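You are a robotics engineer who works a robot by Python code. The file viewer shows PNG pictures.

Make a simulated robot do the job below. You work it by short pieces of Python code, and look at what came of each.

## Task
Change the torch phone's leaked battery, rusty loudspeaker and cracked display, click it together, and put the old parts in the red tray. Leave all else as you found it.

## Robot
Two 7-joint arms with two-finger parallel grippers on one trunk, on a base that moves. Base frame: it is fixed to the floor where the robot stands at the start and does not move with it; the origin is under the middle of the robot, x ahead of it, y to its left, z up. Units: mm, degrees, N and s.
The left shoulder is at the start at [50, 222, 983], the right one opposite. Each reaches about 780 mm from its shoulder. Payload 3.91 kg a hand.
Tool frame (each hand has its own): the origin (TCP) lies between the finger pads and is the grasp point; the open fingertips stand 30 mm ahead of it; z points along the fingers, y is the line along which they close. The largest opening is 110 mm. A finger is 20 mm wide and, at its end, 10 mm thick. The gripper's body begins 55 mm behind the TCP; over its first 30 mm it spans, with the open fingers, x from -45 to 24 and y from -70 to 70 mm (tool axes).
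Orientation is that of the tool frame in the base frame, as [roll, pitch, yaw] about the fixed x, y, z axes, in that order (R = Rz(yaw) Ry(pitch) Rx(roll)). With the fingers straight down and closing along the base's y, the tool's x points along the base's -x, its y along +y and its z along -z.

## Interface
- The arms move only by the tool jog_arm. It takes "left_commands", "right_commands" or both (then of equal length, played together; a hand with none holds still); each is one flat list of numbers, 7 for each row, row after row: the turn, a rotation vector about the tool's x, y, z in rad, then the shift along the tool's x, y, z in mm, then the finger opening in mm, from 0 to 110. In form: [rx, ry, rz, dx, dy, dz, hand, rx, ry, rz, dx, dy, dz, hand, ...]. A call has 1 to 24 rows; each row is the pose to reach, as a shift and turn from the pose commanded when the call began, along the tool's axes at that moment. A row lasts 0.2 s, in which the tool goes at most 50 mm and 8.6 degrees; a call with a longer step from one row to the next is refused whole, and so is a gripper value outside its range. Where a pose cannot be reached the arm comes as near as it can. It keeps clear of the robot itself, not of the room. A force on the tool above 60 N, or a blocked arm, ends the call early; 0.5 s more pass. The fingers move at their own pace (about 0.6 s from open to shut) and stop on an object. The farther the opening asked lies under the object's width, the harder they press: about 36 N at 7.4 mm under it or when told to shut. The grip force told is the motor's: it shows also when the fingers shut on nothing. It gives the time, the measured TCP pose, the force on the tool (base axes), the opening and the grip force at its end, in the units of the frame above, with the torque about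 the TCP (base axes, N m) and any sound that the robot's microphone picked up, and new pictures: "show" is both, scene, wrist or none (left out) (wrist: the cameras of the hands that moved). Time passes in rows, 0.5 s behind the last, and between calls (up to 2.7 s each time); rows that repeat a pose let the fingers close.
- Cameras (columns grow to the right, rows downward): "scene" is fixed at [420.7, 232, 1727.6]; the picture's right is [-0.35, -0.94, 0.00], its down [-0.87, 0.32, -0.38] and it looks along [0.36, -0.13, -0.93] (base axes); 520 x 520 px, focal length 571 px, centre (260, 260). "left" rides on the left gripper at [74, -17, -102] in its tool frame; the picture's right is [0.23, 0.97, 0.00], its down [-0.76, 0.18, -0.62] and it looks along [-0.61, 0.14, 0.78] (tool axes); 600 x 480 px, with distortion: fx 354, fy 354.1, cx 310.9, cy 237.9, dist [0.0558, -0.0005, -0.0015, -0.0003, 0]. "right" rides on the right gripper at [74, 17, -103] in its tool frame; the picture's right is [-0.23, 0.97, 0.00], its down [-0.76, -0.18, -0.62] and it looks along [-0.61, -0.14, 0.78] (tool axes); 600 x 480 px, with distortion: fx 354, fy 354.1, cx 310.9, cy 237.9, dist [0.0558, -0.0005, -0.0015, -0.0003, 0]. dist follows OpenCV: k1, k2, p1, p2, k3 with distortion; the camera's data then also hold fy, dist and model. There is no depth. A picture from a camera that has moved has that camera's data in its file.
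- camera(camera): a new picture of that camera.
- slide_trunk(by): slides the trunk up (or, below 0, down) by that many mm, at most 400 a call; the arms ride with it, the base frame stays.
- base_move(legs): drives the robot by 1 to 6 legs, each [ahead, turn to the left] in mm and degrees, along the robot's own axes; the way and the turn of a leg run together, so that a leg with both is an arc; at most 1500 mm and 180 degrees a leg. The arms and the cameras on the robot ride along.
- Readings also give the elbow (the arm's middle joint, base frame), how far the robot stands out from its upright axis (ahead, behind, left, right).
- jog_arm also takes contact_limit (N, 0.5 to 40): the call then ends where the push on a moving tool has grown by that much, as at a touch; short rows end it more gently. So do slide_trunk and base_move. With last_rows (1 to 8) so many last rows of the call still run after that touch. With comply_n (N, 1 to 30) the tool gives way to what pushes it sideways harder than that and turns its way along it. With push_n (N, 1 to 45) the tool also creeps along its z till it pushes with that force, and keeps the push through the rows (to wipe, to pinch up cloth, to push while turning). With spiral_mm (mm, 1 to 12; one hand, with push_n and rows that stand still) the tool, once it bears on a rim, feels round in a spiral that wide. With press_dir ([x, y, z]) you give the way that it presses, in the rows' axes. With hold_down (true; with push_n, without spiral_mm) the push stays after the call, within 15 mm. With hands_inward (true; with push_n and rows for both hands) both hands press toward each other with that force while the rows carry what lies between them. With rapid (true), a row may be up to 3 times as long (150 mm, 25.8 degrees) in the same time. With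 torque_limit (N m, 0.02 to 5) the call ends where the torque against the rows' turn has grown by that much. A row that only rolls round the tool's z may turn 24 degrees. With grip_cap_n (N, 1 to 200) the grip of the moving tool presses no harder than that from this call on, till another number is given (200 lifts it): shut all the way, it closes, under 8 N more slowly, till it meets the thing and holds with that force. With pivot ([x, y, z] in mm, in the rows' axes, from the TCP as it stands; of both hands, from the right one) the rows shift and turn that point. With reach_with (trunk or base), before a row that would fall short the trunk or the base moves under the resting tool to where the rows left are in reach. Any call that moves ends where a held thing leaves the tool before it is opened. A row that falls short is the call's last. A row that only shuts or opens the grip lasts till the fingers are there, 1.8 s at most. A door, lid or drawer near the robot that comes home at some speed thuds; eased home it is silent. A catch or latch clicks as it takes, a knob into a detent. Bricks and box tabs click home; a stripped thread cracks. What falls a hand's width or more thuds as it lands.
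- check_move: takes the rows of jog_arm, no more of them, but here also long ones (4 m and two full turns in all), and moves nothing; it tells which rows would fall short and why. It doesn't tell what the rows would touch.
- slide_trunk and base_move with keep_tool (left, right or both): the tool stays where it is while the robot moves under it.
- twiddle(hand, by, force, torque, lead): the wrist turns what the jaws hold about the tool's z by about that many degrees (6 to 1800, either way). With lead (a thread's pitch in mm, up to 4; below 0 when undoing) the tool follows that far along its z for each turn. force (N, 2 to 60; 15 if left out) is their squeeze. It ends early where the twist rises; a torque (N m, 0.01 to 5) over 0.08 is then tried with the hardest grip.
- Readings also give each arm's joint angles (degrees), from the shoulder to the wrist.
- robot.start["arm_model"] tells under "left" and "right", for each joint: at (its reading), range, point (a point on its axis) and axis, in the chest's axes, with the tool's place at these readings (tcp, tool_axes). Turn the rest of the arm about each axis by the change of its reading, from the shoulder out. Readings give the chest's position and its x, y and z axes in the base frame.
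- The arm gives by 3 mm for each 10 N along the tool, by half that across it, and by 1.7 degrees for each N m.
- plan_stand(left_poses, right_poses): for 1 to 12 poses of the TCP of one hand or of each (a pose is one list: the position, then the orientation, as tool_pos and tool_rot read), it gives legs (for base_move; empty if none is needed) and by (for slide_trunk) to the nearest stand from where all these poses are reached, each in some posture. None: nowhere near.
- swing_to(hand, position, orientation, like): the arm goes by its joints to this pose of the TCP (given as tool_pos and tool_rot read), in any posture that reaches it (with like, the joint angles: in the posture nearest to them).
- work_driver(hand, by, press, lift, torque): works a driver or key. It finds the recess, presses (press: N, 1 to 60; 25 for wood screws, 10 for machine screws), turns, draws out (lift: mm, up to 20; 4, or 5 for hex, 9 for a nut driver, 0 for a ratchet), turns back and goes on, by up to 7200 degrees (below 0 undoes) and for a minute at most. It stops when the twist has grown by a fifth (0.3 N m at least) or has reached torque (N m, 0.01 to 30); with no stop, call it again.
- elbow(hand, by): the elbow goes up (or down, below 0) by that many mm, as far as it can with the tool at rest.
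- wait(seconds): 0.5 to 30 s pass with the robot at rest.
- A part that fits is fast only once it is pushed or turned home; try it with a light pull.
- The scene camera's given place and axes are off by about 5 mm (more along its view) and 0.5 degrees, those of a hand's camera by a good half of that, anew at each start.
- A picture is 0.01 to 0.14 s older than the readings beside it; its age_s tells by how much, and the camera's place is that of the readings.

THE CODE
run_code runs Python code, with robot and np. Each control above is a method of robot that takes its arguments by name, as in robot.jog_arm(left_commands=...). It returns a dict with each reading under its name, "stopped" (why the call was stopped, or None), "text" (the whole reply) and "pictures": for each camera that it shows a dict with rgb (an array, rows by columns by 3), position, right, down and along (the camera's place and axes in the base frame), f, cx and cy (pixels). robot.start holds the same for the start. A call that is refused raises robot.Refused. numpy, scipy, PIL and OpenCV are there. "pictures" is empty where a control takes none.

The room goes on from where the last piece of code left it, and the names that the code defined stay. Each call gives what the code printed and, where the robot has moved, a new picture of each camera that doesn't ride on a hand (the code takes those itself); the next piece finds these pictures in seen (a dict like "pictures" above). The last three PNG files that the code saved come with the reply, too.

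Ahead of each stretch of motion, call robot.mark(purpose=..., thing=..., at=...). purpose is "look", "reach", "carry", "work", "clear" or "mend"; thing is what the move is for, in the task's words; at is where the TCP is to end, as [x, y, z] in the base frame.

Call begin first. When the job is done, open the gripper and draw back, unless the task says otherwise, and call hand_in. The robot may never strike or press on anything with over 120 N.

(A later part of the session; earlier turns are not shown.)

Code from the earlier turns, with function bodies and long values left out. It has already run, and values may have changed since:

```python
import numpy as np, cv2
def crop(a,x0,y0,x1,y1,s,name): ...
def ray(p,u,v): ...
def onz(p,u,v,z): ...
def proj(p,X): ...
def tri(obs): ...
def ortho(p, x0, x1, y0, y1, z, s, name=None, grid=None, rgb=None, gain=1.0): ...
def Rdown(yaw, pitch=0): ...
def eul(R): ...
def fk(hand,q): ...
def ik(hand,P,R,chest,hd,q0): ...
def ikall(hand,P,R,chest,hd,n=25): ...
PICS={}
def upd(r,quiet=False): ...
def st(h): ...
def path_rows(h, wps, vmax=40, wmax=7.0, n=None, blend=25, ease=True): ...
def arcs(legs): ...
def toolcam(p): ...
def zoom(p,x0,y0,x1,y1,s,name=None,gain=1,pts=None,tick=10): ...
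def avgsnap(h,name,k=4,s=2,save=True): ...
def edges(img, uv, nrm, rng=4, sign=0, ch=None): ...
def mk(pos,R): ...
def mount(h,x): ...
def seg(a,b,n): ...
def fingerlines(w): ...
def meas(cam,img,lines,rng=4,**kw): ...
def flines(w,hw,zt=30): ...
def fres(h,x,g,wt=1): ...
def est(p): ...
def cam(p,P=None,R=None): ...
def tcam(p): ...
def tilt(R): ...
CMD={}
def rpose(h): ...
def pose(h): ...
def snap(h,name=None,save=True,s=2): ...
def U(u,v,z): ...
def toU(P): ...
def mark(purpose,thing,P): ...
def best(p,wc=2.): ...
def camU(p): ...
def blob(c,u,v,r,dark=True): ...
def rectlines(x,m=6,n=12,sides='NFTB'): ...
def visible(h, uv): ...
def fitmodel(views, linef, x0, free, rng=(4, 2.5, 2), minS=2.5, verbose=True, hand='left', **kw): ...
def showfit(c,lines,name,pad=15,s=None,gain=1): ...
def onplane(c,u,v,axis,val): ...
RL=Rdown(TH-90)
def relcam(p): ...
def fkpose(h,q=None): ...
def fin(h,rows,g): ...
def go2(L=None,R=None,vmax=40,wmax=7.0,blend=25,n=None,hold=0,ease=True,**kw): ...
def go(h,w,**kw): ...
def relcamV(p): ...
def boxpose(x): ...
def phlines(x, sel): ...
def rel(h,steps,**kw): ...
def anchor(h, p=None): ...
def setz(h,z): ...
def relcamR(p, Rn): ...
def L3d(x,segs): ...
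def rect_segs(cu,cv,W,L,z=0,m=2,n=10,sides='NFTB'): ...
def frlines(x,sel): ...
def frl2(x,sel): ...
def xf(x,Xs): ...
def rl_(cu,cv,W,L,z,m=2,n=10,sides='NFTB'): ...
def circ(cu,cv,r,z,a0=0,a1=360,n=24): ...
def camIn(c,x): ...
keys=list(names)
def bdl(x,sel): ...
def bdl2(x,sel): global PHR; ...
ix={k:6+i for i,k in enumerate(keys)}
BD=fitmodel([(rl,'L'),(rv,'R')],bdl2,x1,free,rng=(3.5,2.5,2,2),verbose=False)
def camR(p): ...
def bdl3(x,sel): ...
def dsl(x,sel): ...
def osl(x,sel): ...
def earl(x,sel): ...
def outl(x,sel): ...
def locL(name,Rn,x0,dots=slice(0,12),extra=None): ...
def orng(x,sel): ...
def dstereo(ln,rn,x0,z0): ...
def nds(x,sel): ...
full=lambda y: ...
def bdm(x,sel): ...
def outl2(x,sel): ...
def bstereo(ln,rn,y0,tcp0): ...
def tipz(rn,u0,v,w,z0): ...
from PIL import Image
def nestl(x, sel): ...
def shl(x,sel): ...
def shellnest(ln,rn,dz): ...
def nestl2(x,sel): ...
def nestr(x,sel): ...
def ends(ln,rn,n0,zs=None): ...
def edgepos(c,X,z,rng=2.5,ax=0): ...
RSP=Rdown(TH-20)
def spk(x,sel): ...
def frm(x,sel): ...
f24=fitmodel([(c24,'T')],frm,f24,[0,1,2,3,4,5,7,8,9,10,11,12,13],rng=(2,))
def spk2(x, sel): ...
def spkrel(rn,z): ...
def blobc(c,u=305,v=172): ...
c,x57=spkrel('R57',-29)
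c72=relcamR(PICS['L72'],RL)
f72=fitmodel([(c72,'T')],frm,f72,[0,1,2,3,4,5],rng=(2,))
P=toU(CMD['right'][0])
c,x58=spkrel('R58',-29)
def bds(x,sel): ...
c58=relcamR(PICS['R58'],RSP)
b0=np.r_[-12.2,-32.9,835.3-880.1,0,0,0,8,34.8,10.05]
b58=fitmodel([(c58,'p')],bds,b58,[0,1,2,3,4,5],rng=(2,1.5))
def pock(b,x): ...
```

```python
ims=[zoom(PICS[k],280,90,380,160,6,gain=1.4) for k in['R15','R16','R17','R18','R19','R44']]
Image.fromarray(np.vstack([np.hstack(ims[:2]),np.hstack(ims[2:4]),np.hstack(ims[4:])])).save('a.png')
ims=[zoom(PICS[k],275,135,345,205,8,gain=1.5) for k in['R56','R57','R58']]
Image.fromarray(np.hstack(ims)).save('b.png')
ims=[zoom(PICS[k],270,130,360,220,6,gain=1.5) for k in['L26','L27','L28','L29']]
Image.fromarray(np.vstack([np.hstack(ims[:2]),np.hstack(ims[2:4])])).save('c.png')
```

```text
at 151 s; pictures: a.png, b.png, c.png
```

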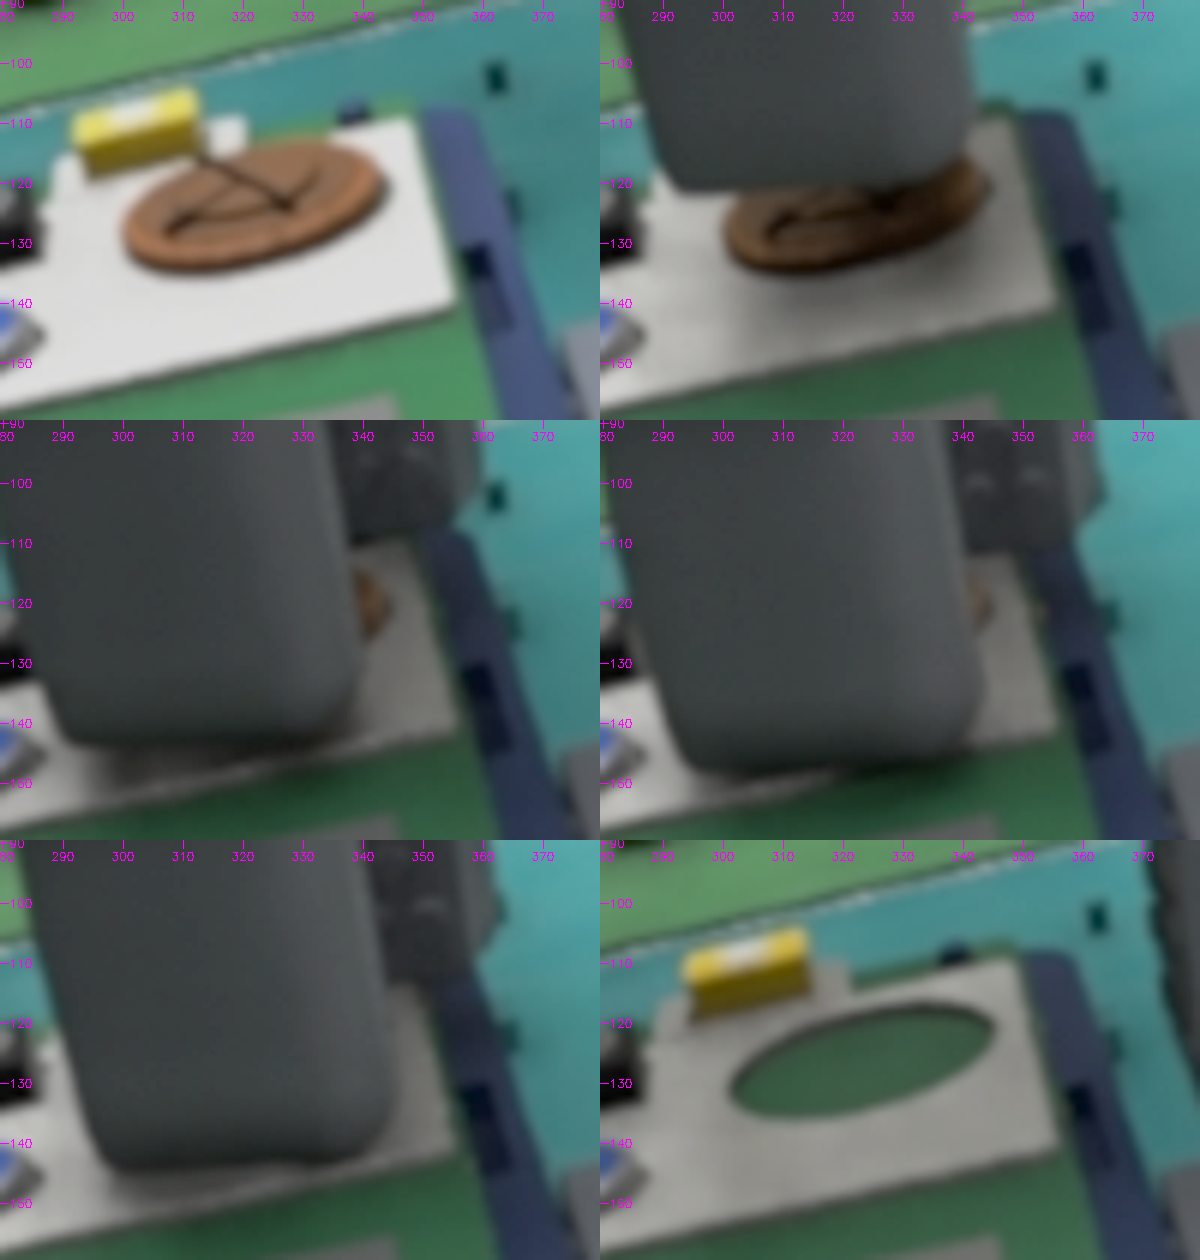

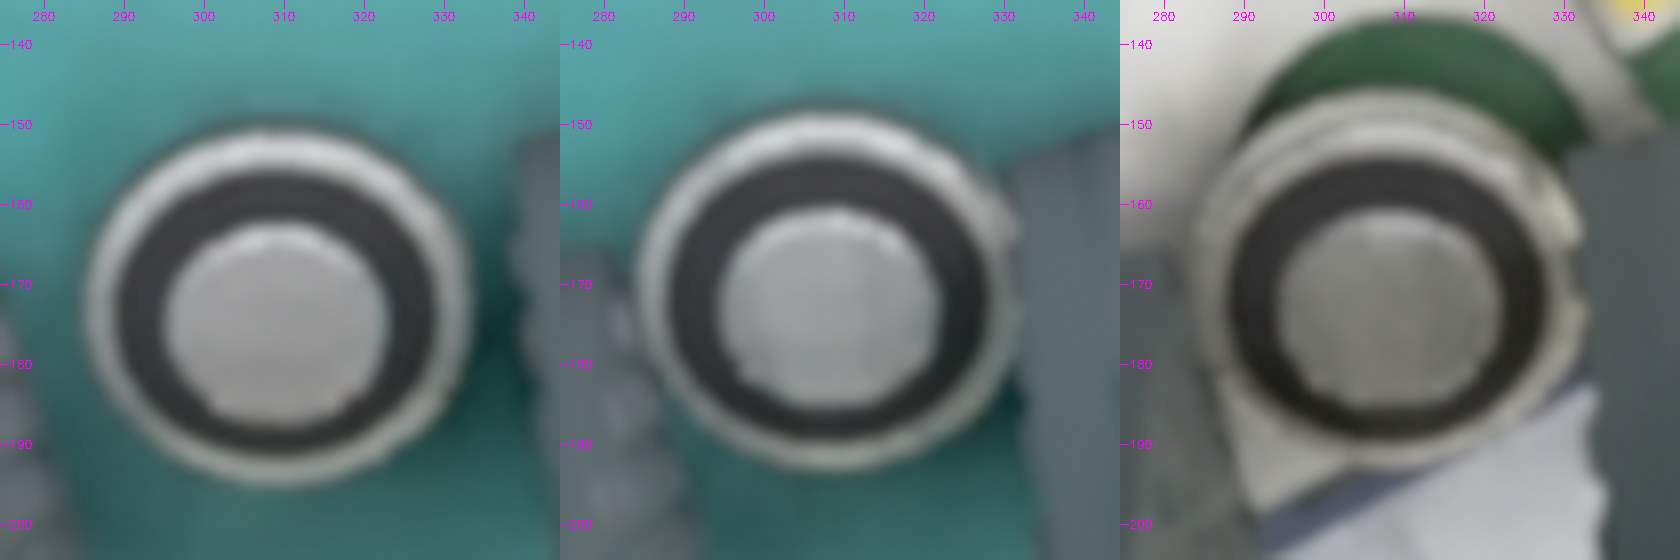

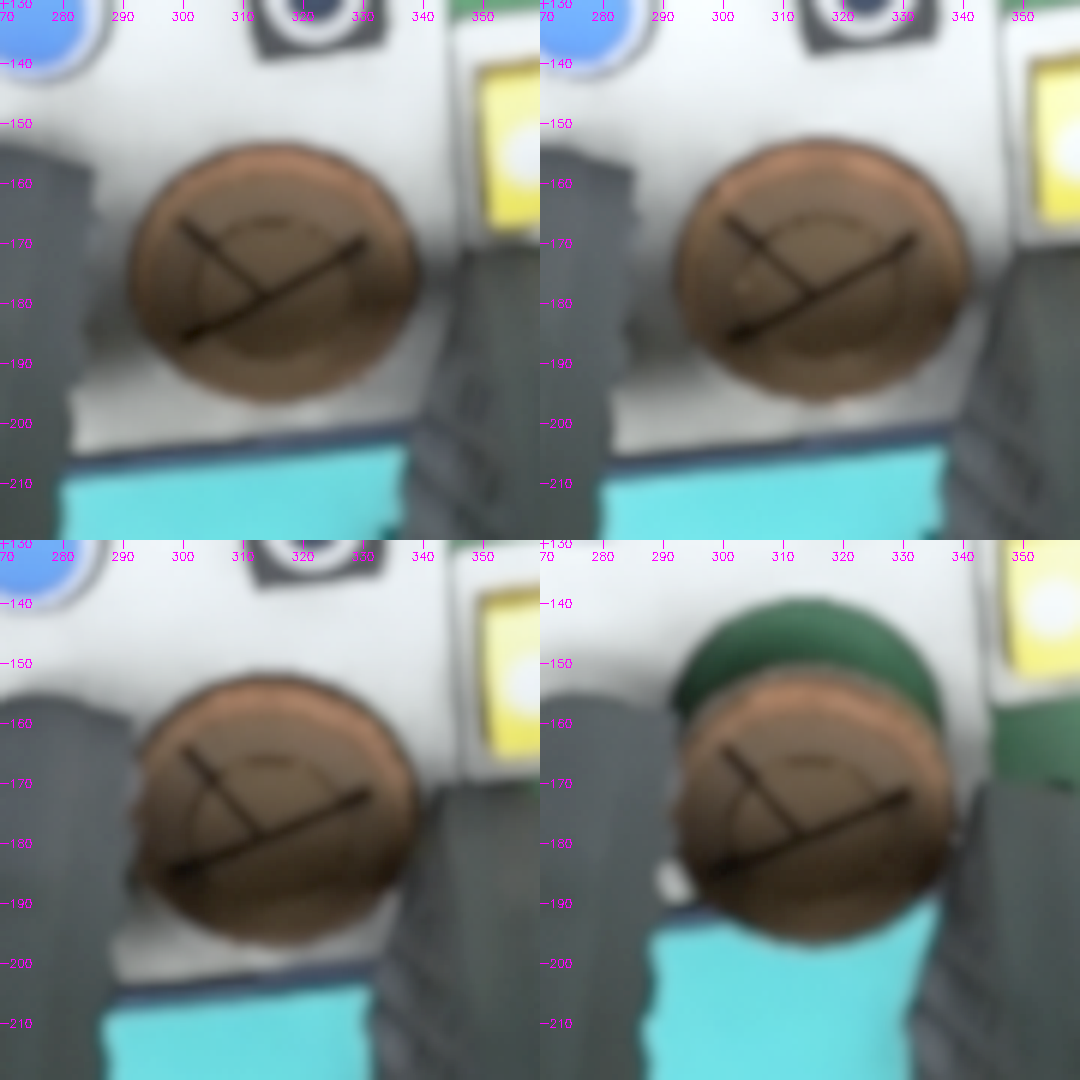

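```python
mark('carry','new loudspeaker into its pocket',U(12.3,34.5,869))
r=rel('right',[(.2,.7,-2,12),(.4,1.3,-4.3,12),(.4,1.3,-6.0,12)],contact_limit=2)
best(avgsnap('right','R59',save=False),1)
def chk(rn,b0,dz):
    c=relcamR(PICS[rn],RSP);b=b0.copy();b[2]+=dz
    b=fitmodel([(c,'')],bds,b,[0,1,2,5],rng=(5,3,2),verbose=False);b=fitmodel([(c,'')],bds,b,[0,1,2,3,4,5],rng=(2,1.5))
    x=fitmodel([(c,'')],spk2,x57,[0,1],rng=(1.5,1.2));pock(b,x)
    p=xf(b[:6],[circ(8,34.8,10.05,3.93,0,345,24)])[0]
    zoom(c,265,120,365,215,11,'b.png',gain=1.4,pts=proj(c,p));zoom(c,265,120,365,215,11,'a.png',gain=1.4);return c,b,x
c59,b59,x59=chk('R59',b58,6)
```

```text
t=151.8 stopped: None | right joints allow a turn about the tool's z of: [290.0, -100.0]
  right [684.0, 204.2, 875.2] [180.0, -0.1, 167.5] F [-0.1, 0.4, 0.5] T [0.02, -0.01, -0.04] w 19.0 g 7.1 q [127.0, -1.4, -109.6, 97.4, -53.2, 69.0, -75.4]
  cmd [ 12.3  34.3 873. ] read [ 13.71  34.53 875.2 ] fk [ 12.33  35.41 874.8 ] drot [0.03 0.09 0.3 ] F_U [-0.05  0.41  0.5 ] T_U [ 0.02 -0.01 -0.04] elbow [ -28. -234. 1156.]
fit [-12.35 -34.17 -38.96   0.31   0.1   -0.47   8.    34.8   10.05] n [[8, 8, 8, 8, 14, 0, 6, 8, 6]] med 0.05 rms 0.08
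fit [ -3.86   1.21 -28.96   8.33   5.56   9.83   0.84] n [[24, 24]] med 0.11 rms 0.22
pocket from TCP [ -4.06   0.54 -34.85] pocket - speaker [-0.21 -0.67 -5.89]
at 152 s; pictures: scene, b.png, a.png
```

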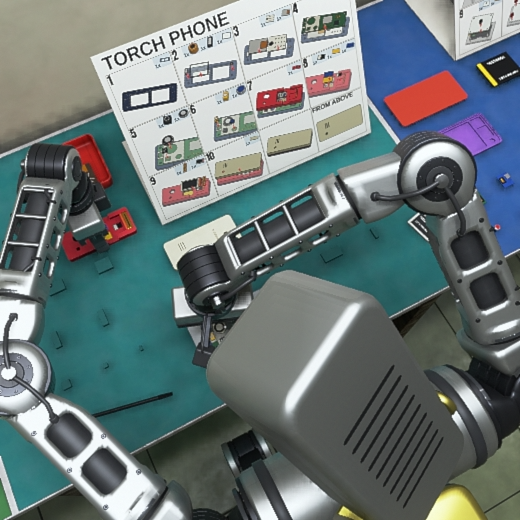

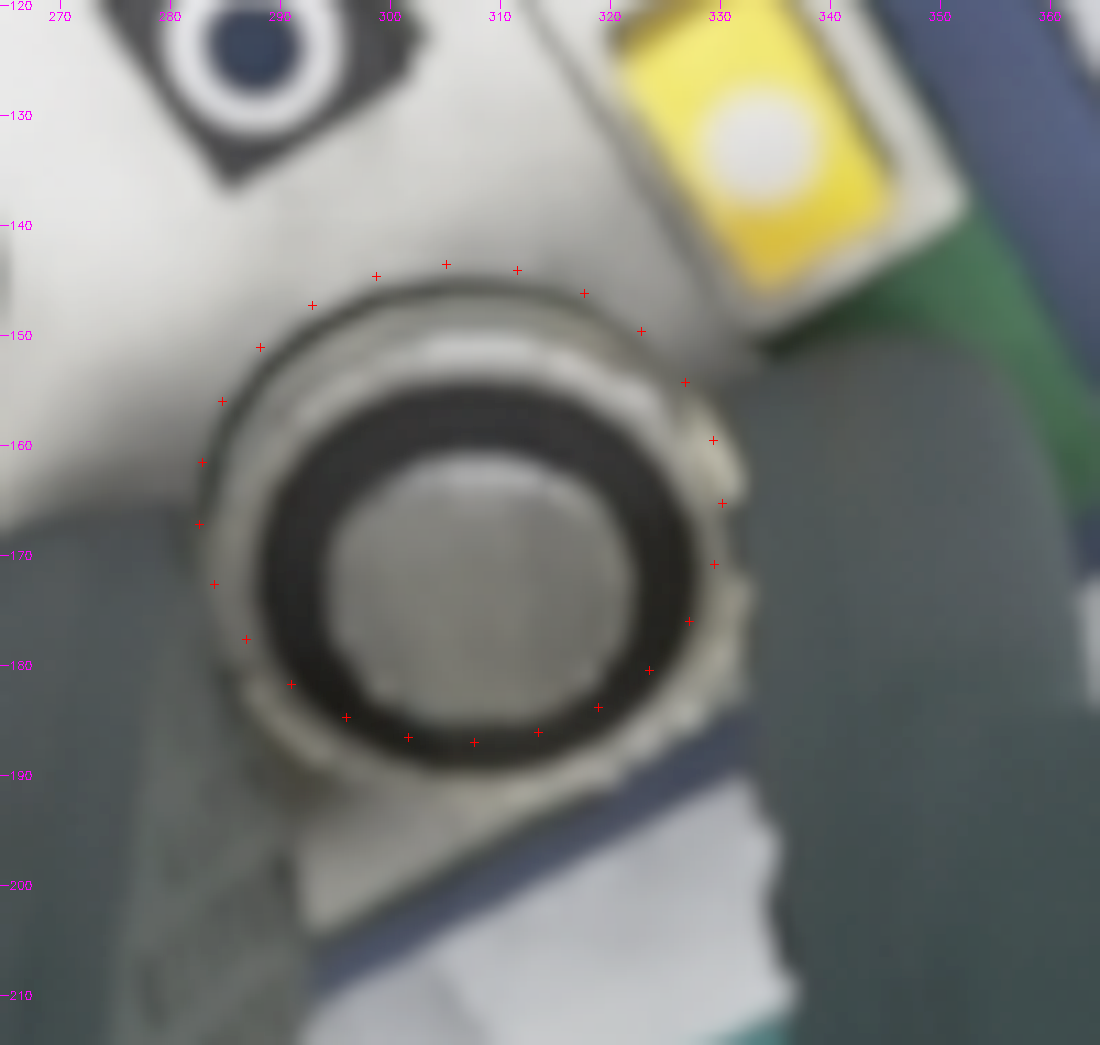

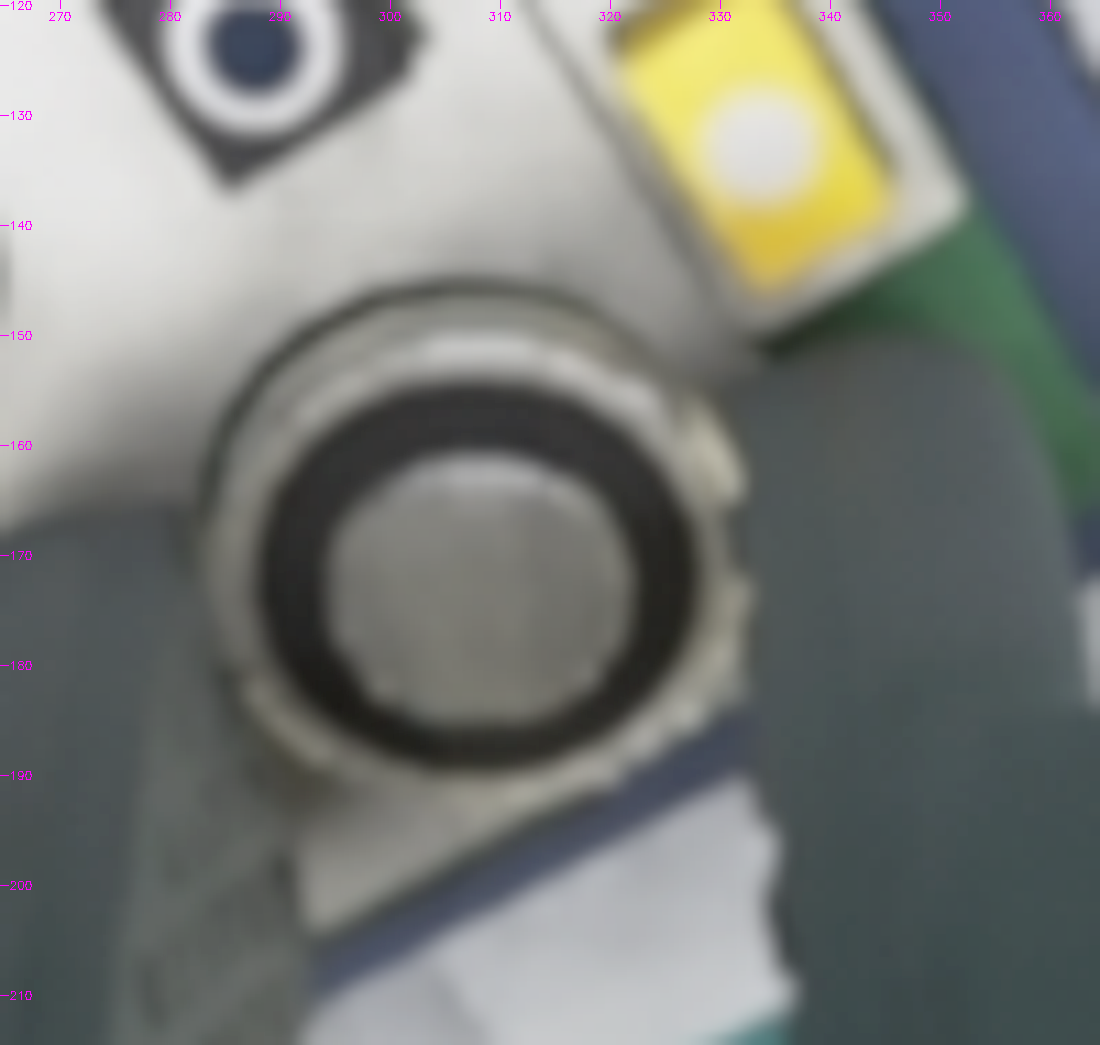

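```python
r=rel('right',[(-.05,-.4,-.7,12),(-.05,-.65,-1.5,12)],contact_limit=1.5)
best(avgsnap('right','R60',save=False),1)
c60,b60,x60=chk('R60',b59,1.5)
```

```text
t=152.5 stopped: None | right joints allow a turn about the tool's z of: [290.0, -100.0]
  right [682.2, 203.5, 873.1] [180.0, -0.1, 167.5] F [0.0, 0.2, 0.0] T [0.02, 0.03, -0.01] w 19.0 g 7.0 q [127.0, -1.3, -109.7, 97.8, -53.3, 68.7, -75.2]
  cmd [ 12.25  33.65 871.5 ] read [ 11.84  34.06 873.1 ] fk [ 11.37  34.74 873.47] drot [0.03 0.09 0.3 ] F_U [0.03 0.2  0.  ] T_U [ 0.02  0.03 -0.01] elbow [ -29. -238. 1158.]
fit [-11.83 -33.31 -37.85   0.31   0.13  -0.52   8.    34.8   10.05] n [[8, 8, 8, 8, 14, 0, 6, 8, 6]] med 0.05 rms 0.08
fit [ -3.85   1.23 -28.96   8.33   5.56   9.83   0.84] n [[24, 24]] med 0.09 rms 0.22
pocket from TCP [ -3.51   1.39 -33.75] pocket - speaker [ 0.34  0.16 -4.79]
at 153 s; pictures: scene, b.png, a.png
```

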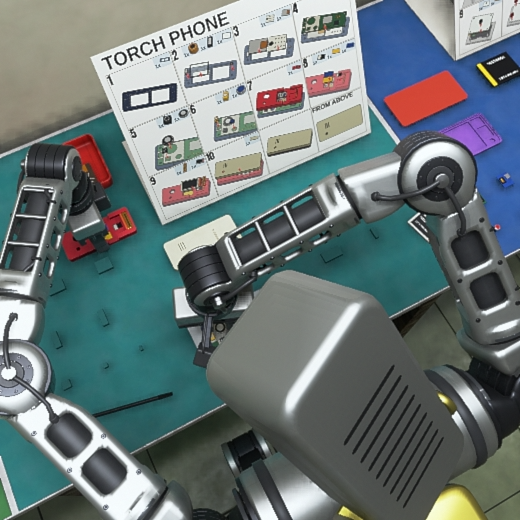

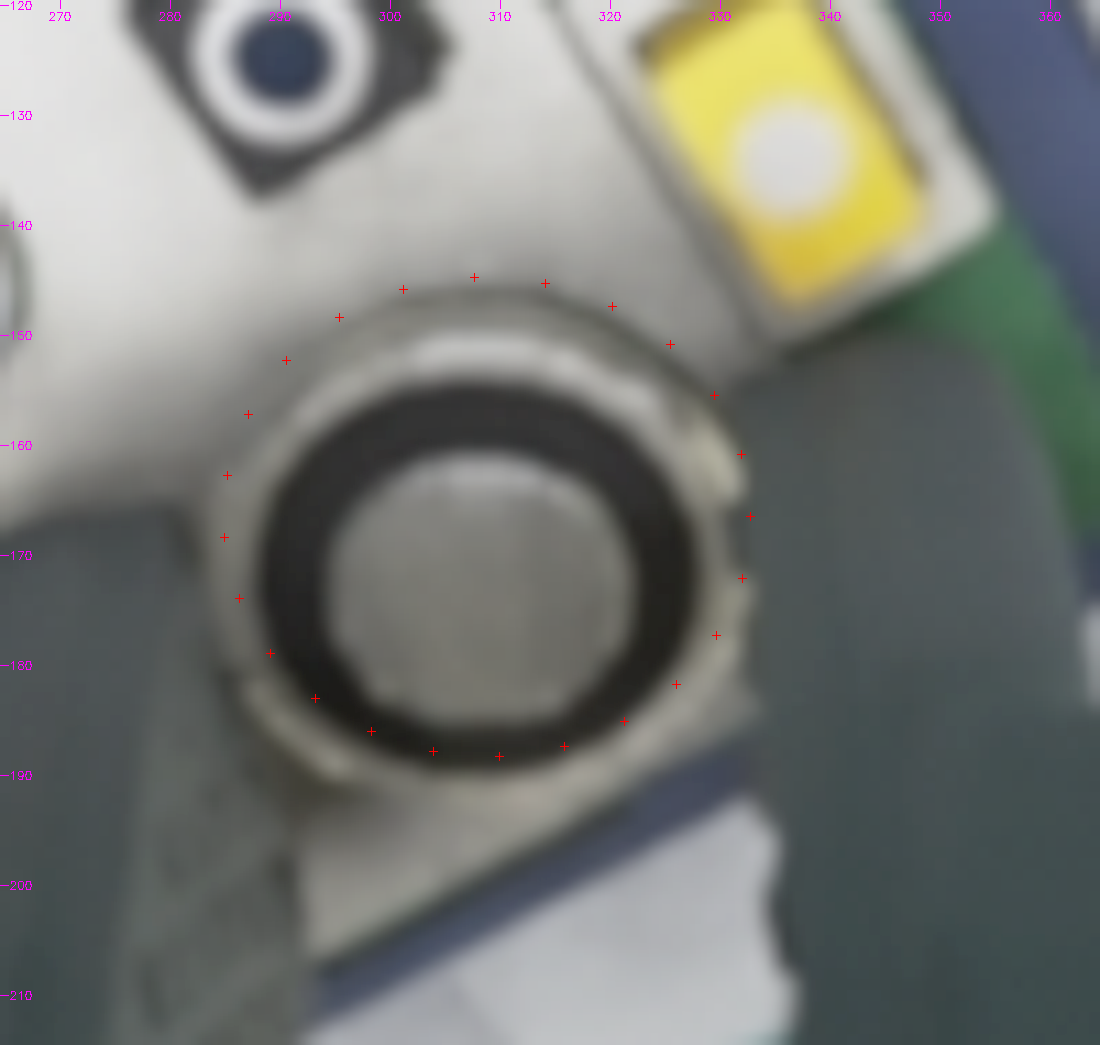

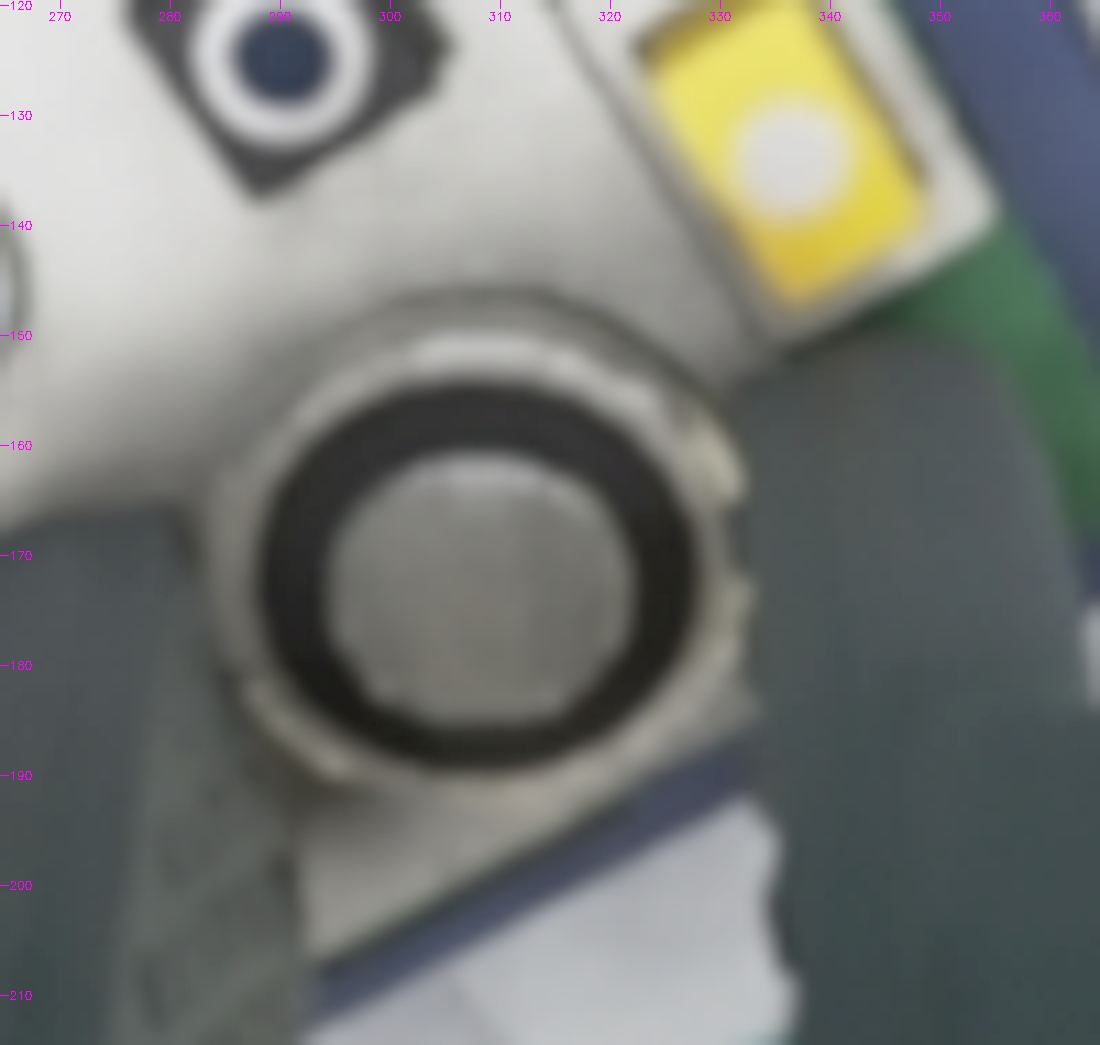

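```python
r=rel('right',[(.6,.05,-.1,12),(.6,.05,-.7,12),(.6,.05,-1.3,12),(.6,.05,-1.9,12),(.6,.05,-2.5,12),(.6,.05,-3.0,12),(.6,.05,-3.5,12)],contact_limit=1.5)
best(avgsnap('right','R61',save=False),1)
c61,b61,x61=chk('R61',b60,1.8)
```

```text
t=154.5 stopped: stopped in row 7 (right hand): the force on the tool changed by as much as was asked; the commanded pose now lies on the row's line, as far along as the tool got | right joints allow a turn about the tool's z of: [280.0, -100.0] ; stopped in row 7 (right hand): the force on the tool changed by as much as was asked; the commanded pose now lies on the row's line, as far along as the tool got
  right [683.3, 205.6, 869.9] [180.0, -0.1, 167.5] F [-0.4, -1.0, 1.1] T [0.02, -0.02, -0.01] w 19.0 g 7.3 q [126.6, -1.5, -110.0, 97.5, -53.6, 68.5, -75.3]
  cmd [ 12.85  33.7  868.  ] read [ 13.19  36.   869.9 ] fk [ 13.26  35.21 870.56] drot [0.03 0.09 0.3 ] F_U [-0.52 -0.94  1.1 ] T_U [ 0.02 -0.02 -0.01] elbow [ -27. -237. 1154.]
  !! stopped: chain uncertain
fit [-13.55 -33.85 -34.9    0.3    0.09  -0.5    8.    34.8   10.05] n [[8, 8, 8, 8, 14, 0, 6, 8, 6]] med 0.05 rms 0.09
fit [ -3.85   1.24 -28.96   8.33   5.56   9.83   0.84] n [[24, 24]] med 0.09 rms 0.21
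pocket from TCP [ -5.24   0.86 -30.8 ] pocket - speaker [-1.39 -0.38 -1.84]
at 155 s; pictures: scene, b.png, a.png
```

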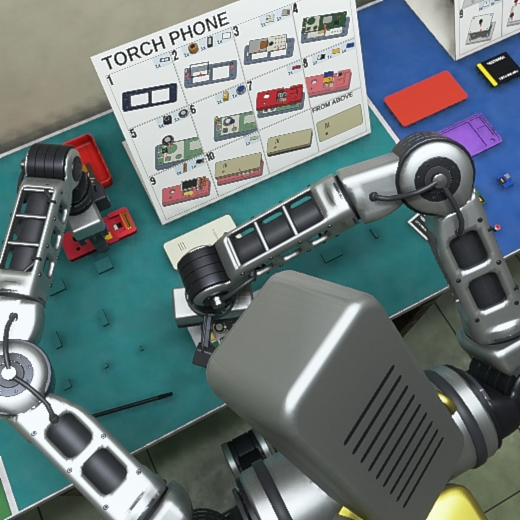

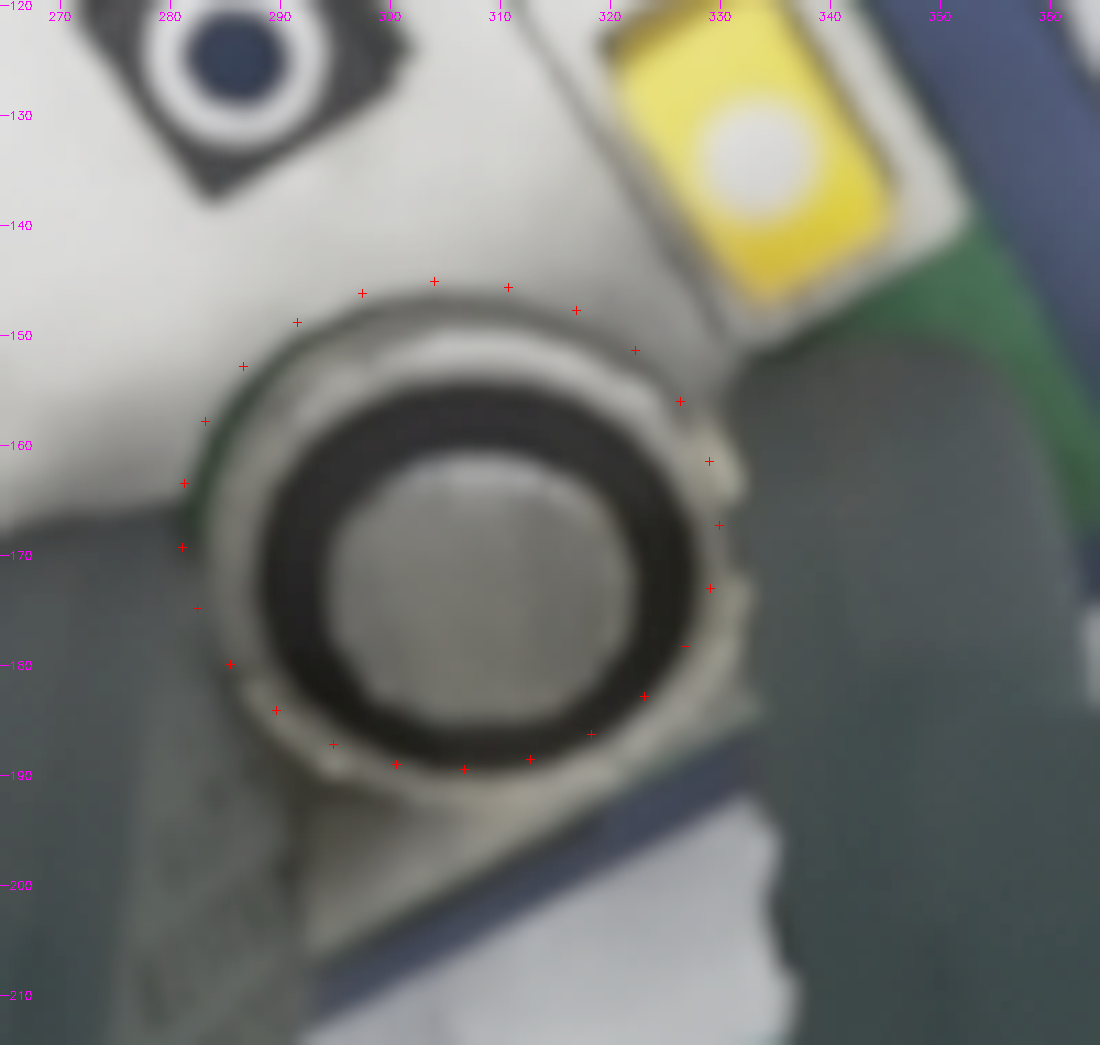

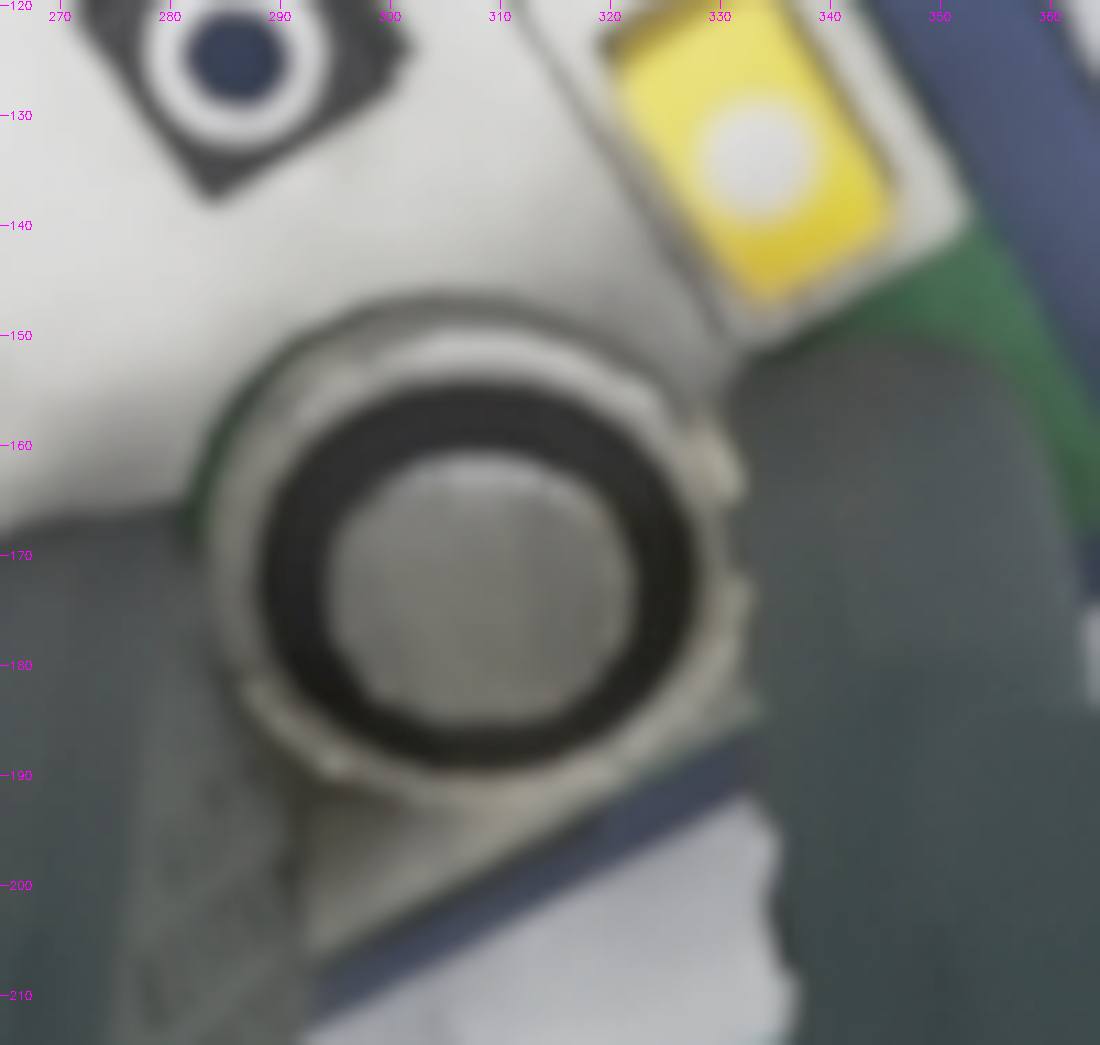

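```python
setz('right',868.6)
r=rel('right',[(-.35,-.25,0,12),(-.35,-.25,-.3,12)])
best(avgsnap('right','R62',save=False),1)
c62,b62,x62=chk('R62',b61,0)
```

```text
t=155.0 stopped: None | right joints allow a turn about the tool's z of: [280.0, -100.0]
  right [683.3, 205.6, 870.0] [180.0, -0.1, 167.5] F [-0.2, 0.3, 0.1] T [0.0, -0.01, 0.03] w 19.0 g 7.1 q [126.6, -1.5, -110.0, 97.5, -53.6, 68.5, -75.3]
  cmd [ 12.5   33.45 868.3 ] read [ 13.19  36.   870.  ] fk [ 13.26  35.21 870.66] drot [0.03 0.09 0.3 ] F_U [-0.16  0.32  0.1 ] T_U [-0.   -0.01  0.03] elbow [ -27. -237. 1154.]
fit [-13.52 -33.88 -34.92   0.25  -0.02  -0.51   8.    34.8   10.05] n [[8, 8, 8, 8, 14, 1, 6, 8, 6]] med 0.06 rms 0.23
fit [ -3.85   1.23 -28.96   8.33   5.56   9.83   0.84] n [[24, 24]] med 0.1 rms 0.21
pocket from TCP [ -5.21   0.83 -30.83] pocket - speaker [-1.36 -0.41 -1.87]
at 155 s; pictures: scene, b.png, a.png
```

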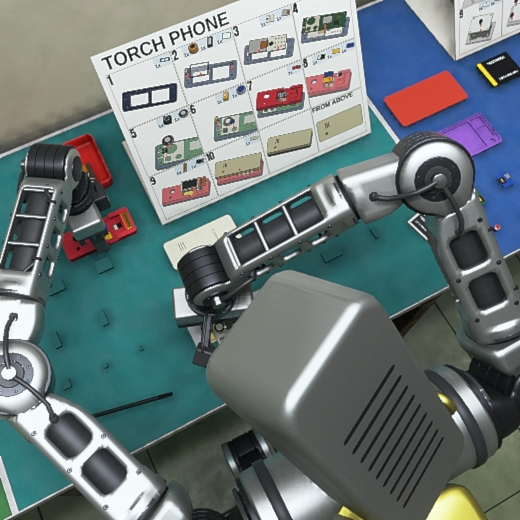

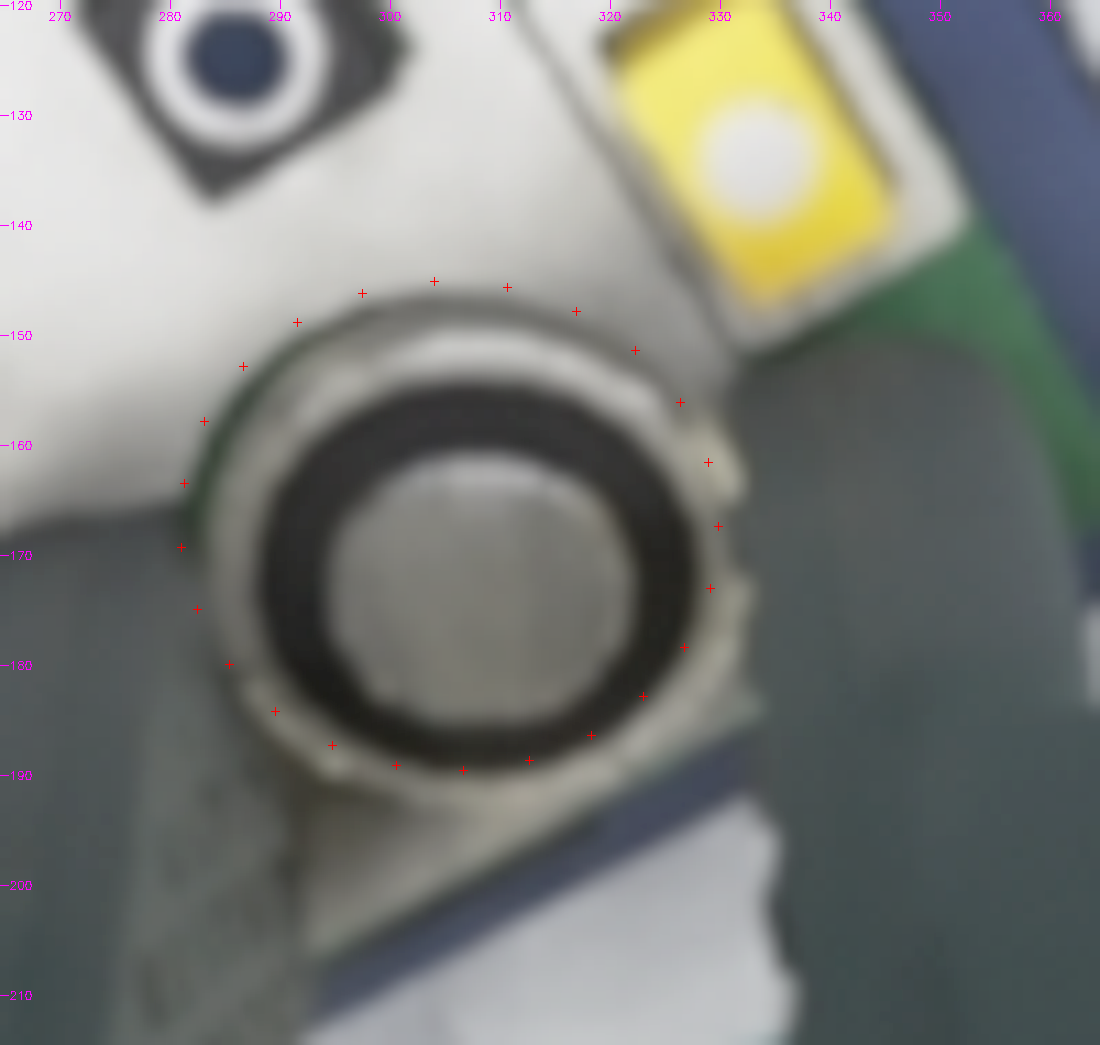

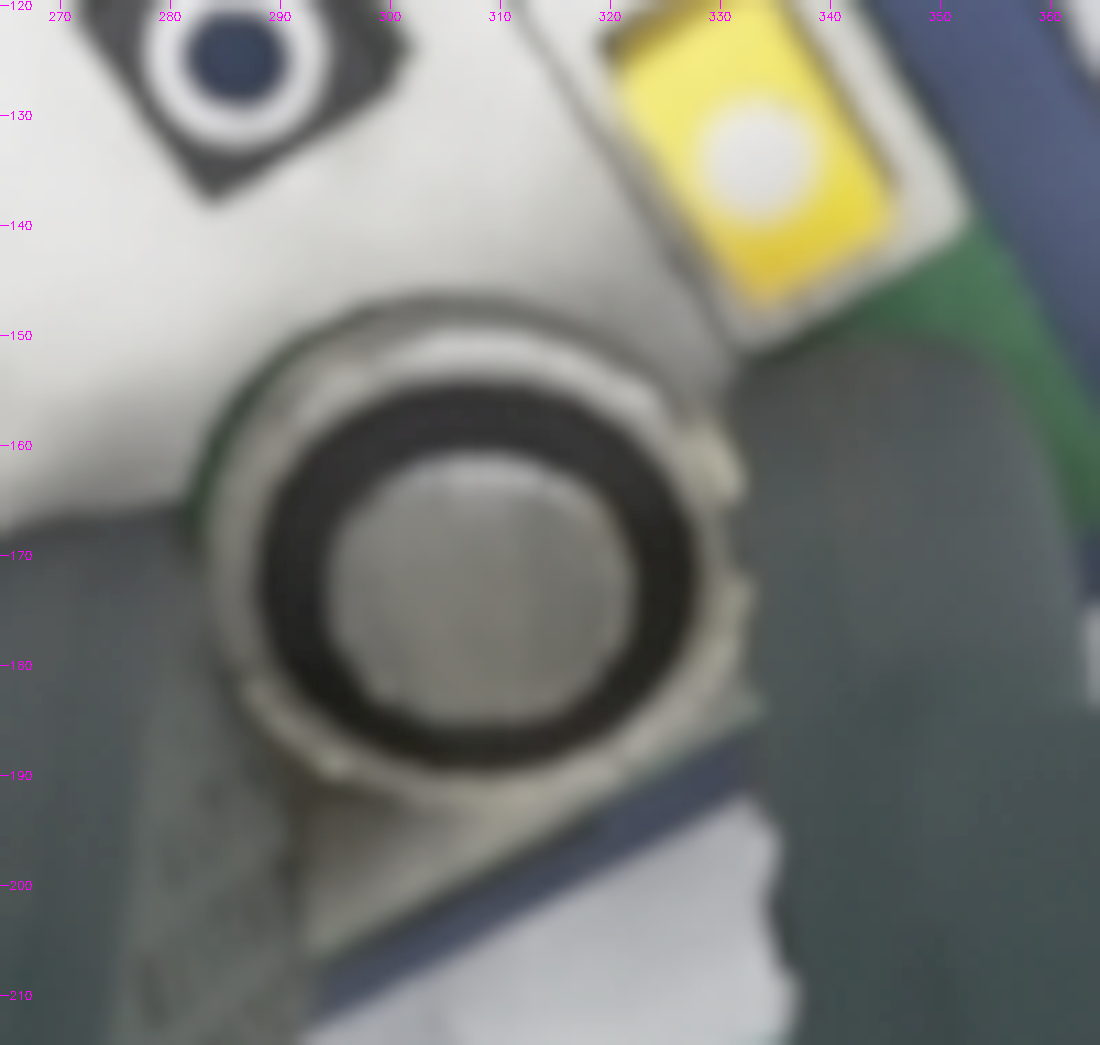

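```python
r=rel('right',[(-.6,-.4,0,12),(-.6,-.4,0,12),(-.6,-.4,0,12)])
print([l for l in r['text'].split('\n') if 'mean' in l or 'sound' in l])
best(avgsnap('right','R63',save=False),1)
c63,b63,x63=chk('R63',b61,0)
```

```text
t=155.7 stopped: None | right joints allow a turn about the tool's z of: [280.0, -110.0]
  right [683.3, 205.6, 870.0] [180.0, -0.1, 167.5] F [0.2, -0.1, 0.2] T [-0.01, -0.03, -0.05] w 19.0 g 7.3 q [126.6, -1.5, -110.0, 97.5, -53.6, 68.5, -75.3]
  cmd [ 11.9   33.05 868.3 ] read [ 13.19  36.   870.  ] fk [ 13.26  35.21 870.66] drot [0.03 0.09 0.3 ] F_U [ 0.19 -0.12  0.2 ] T_U [-0.01 -0.03 -0.05] elbow [ -27. -237. 1154.]
['left_mean force: [-0.03, -0.47, 0.23]', 'right_mean force: [0.08, -0.17, -0.32]']
fit [-13.54 -33.86 -34.9    0.28   0.06  -0.49   8.    34.8   10.05] n [[8, 8, 8, 8, 14, 0, 6, 8, 6]] med 0.06 rms 0.1
fit [ -3.85   1.23 -28.96   8.33   5.56   9.83   0.84] n [[24, 24]] med 0.1 rms 0.21
pocket from TCP [ -5.24   0.85 -30.81] pocket - speaker [-1.39 -0.38 -1.85]
at 156 s; pictures: scene, b.png, a.png
```

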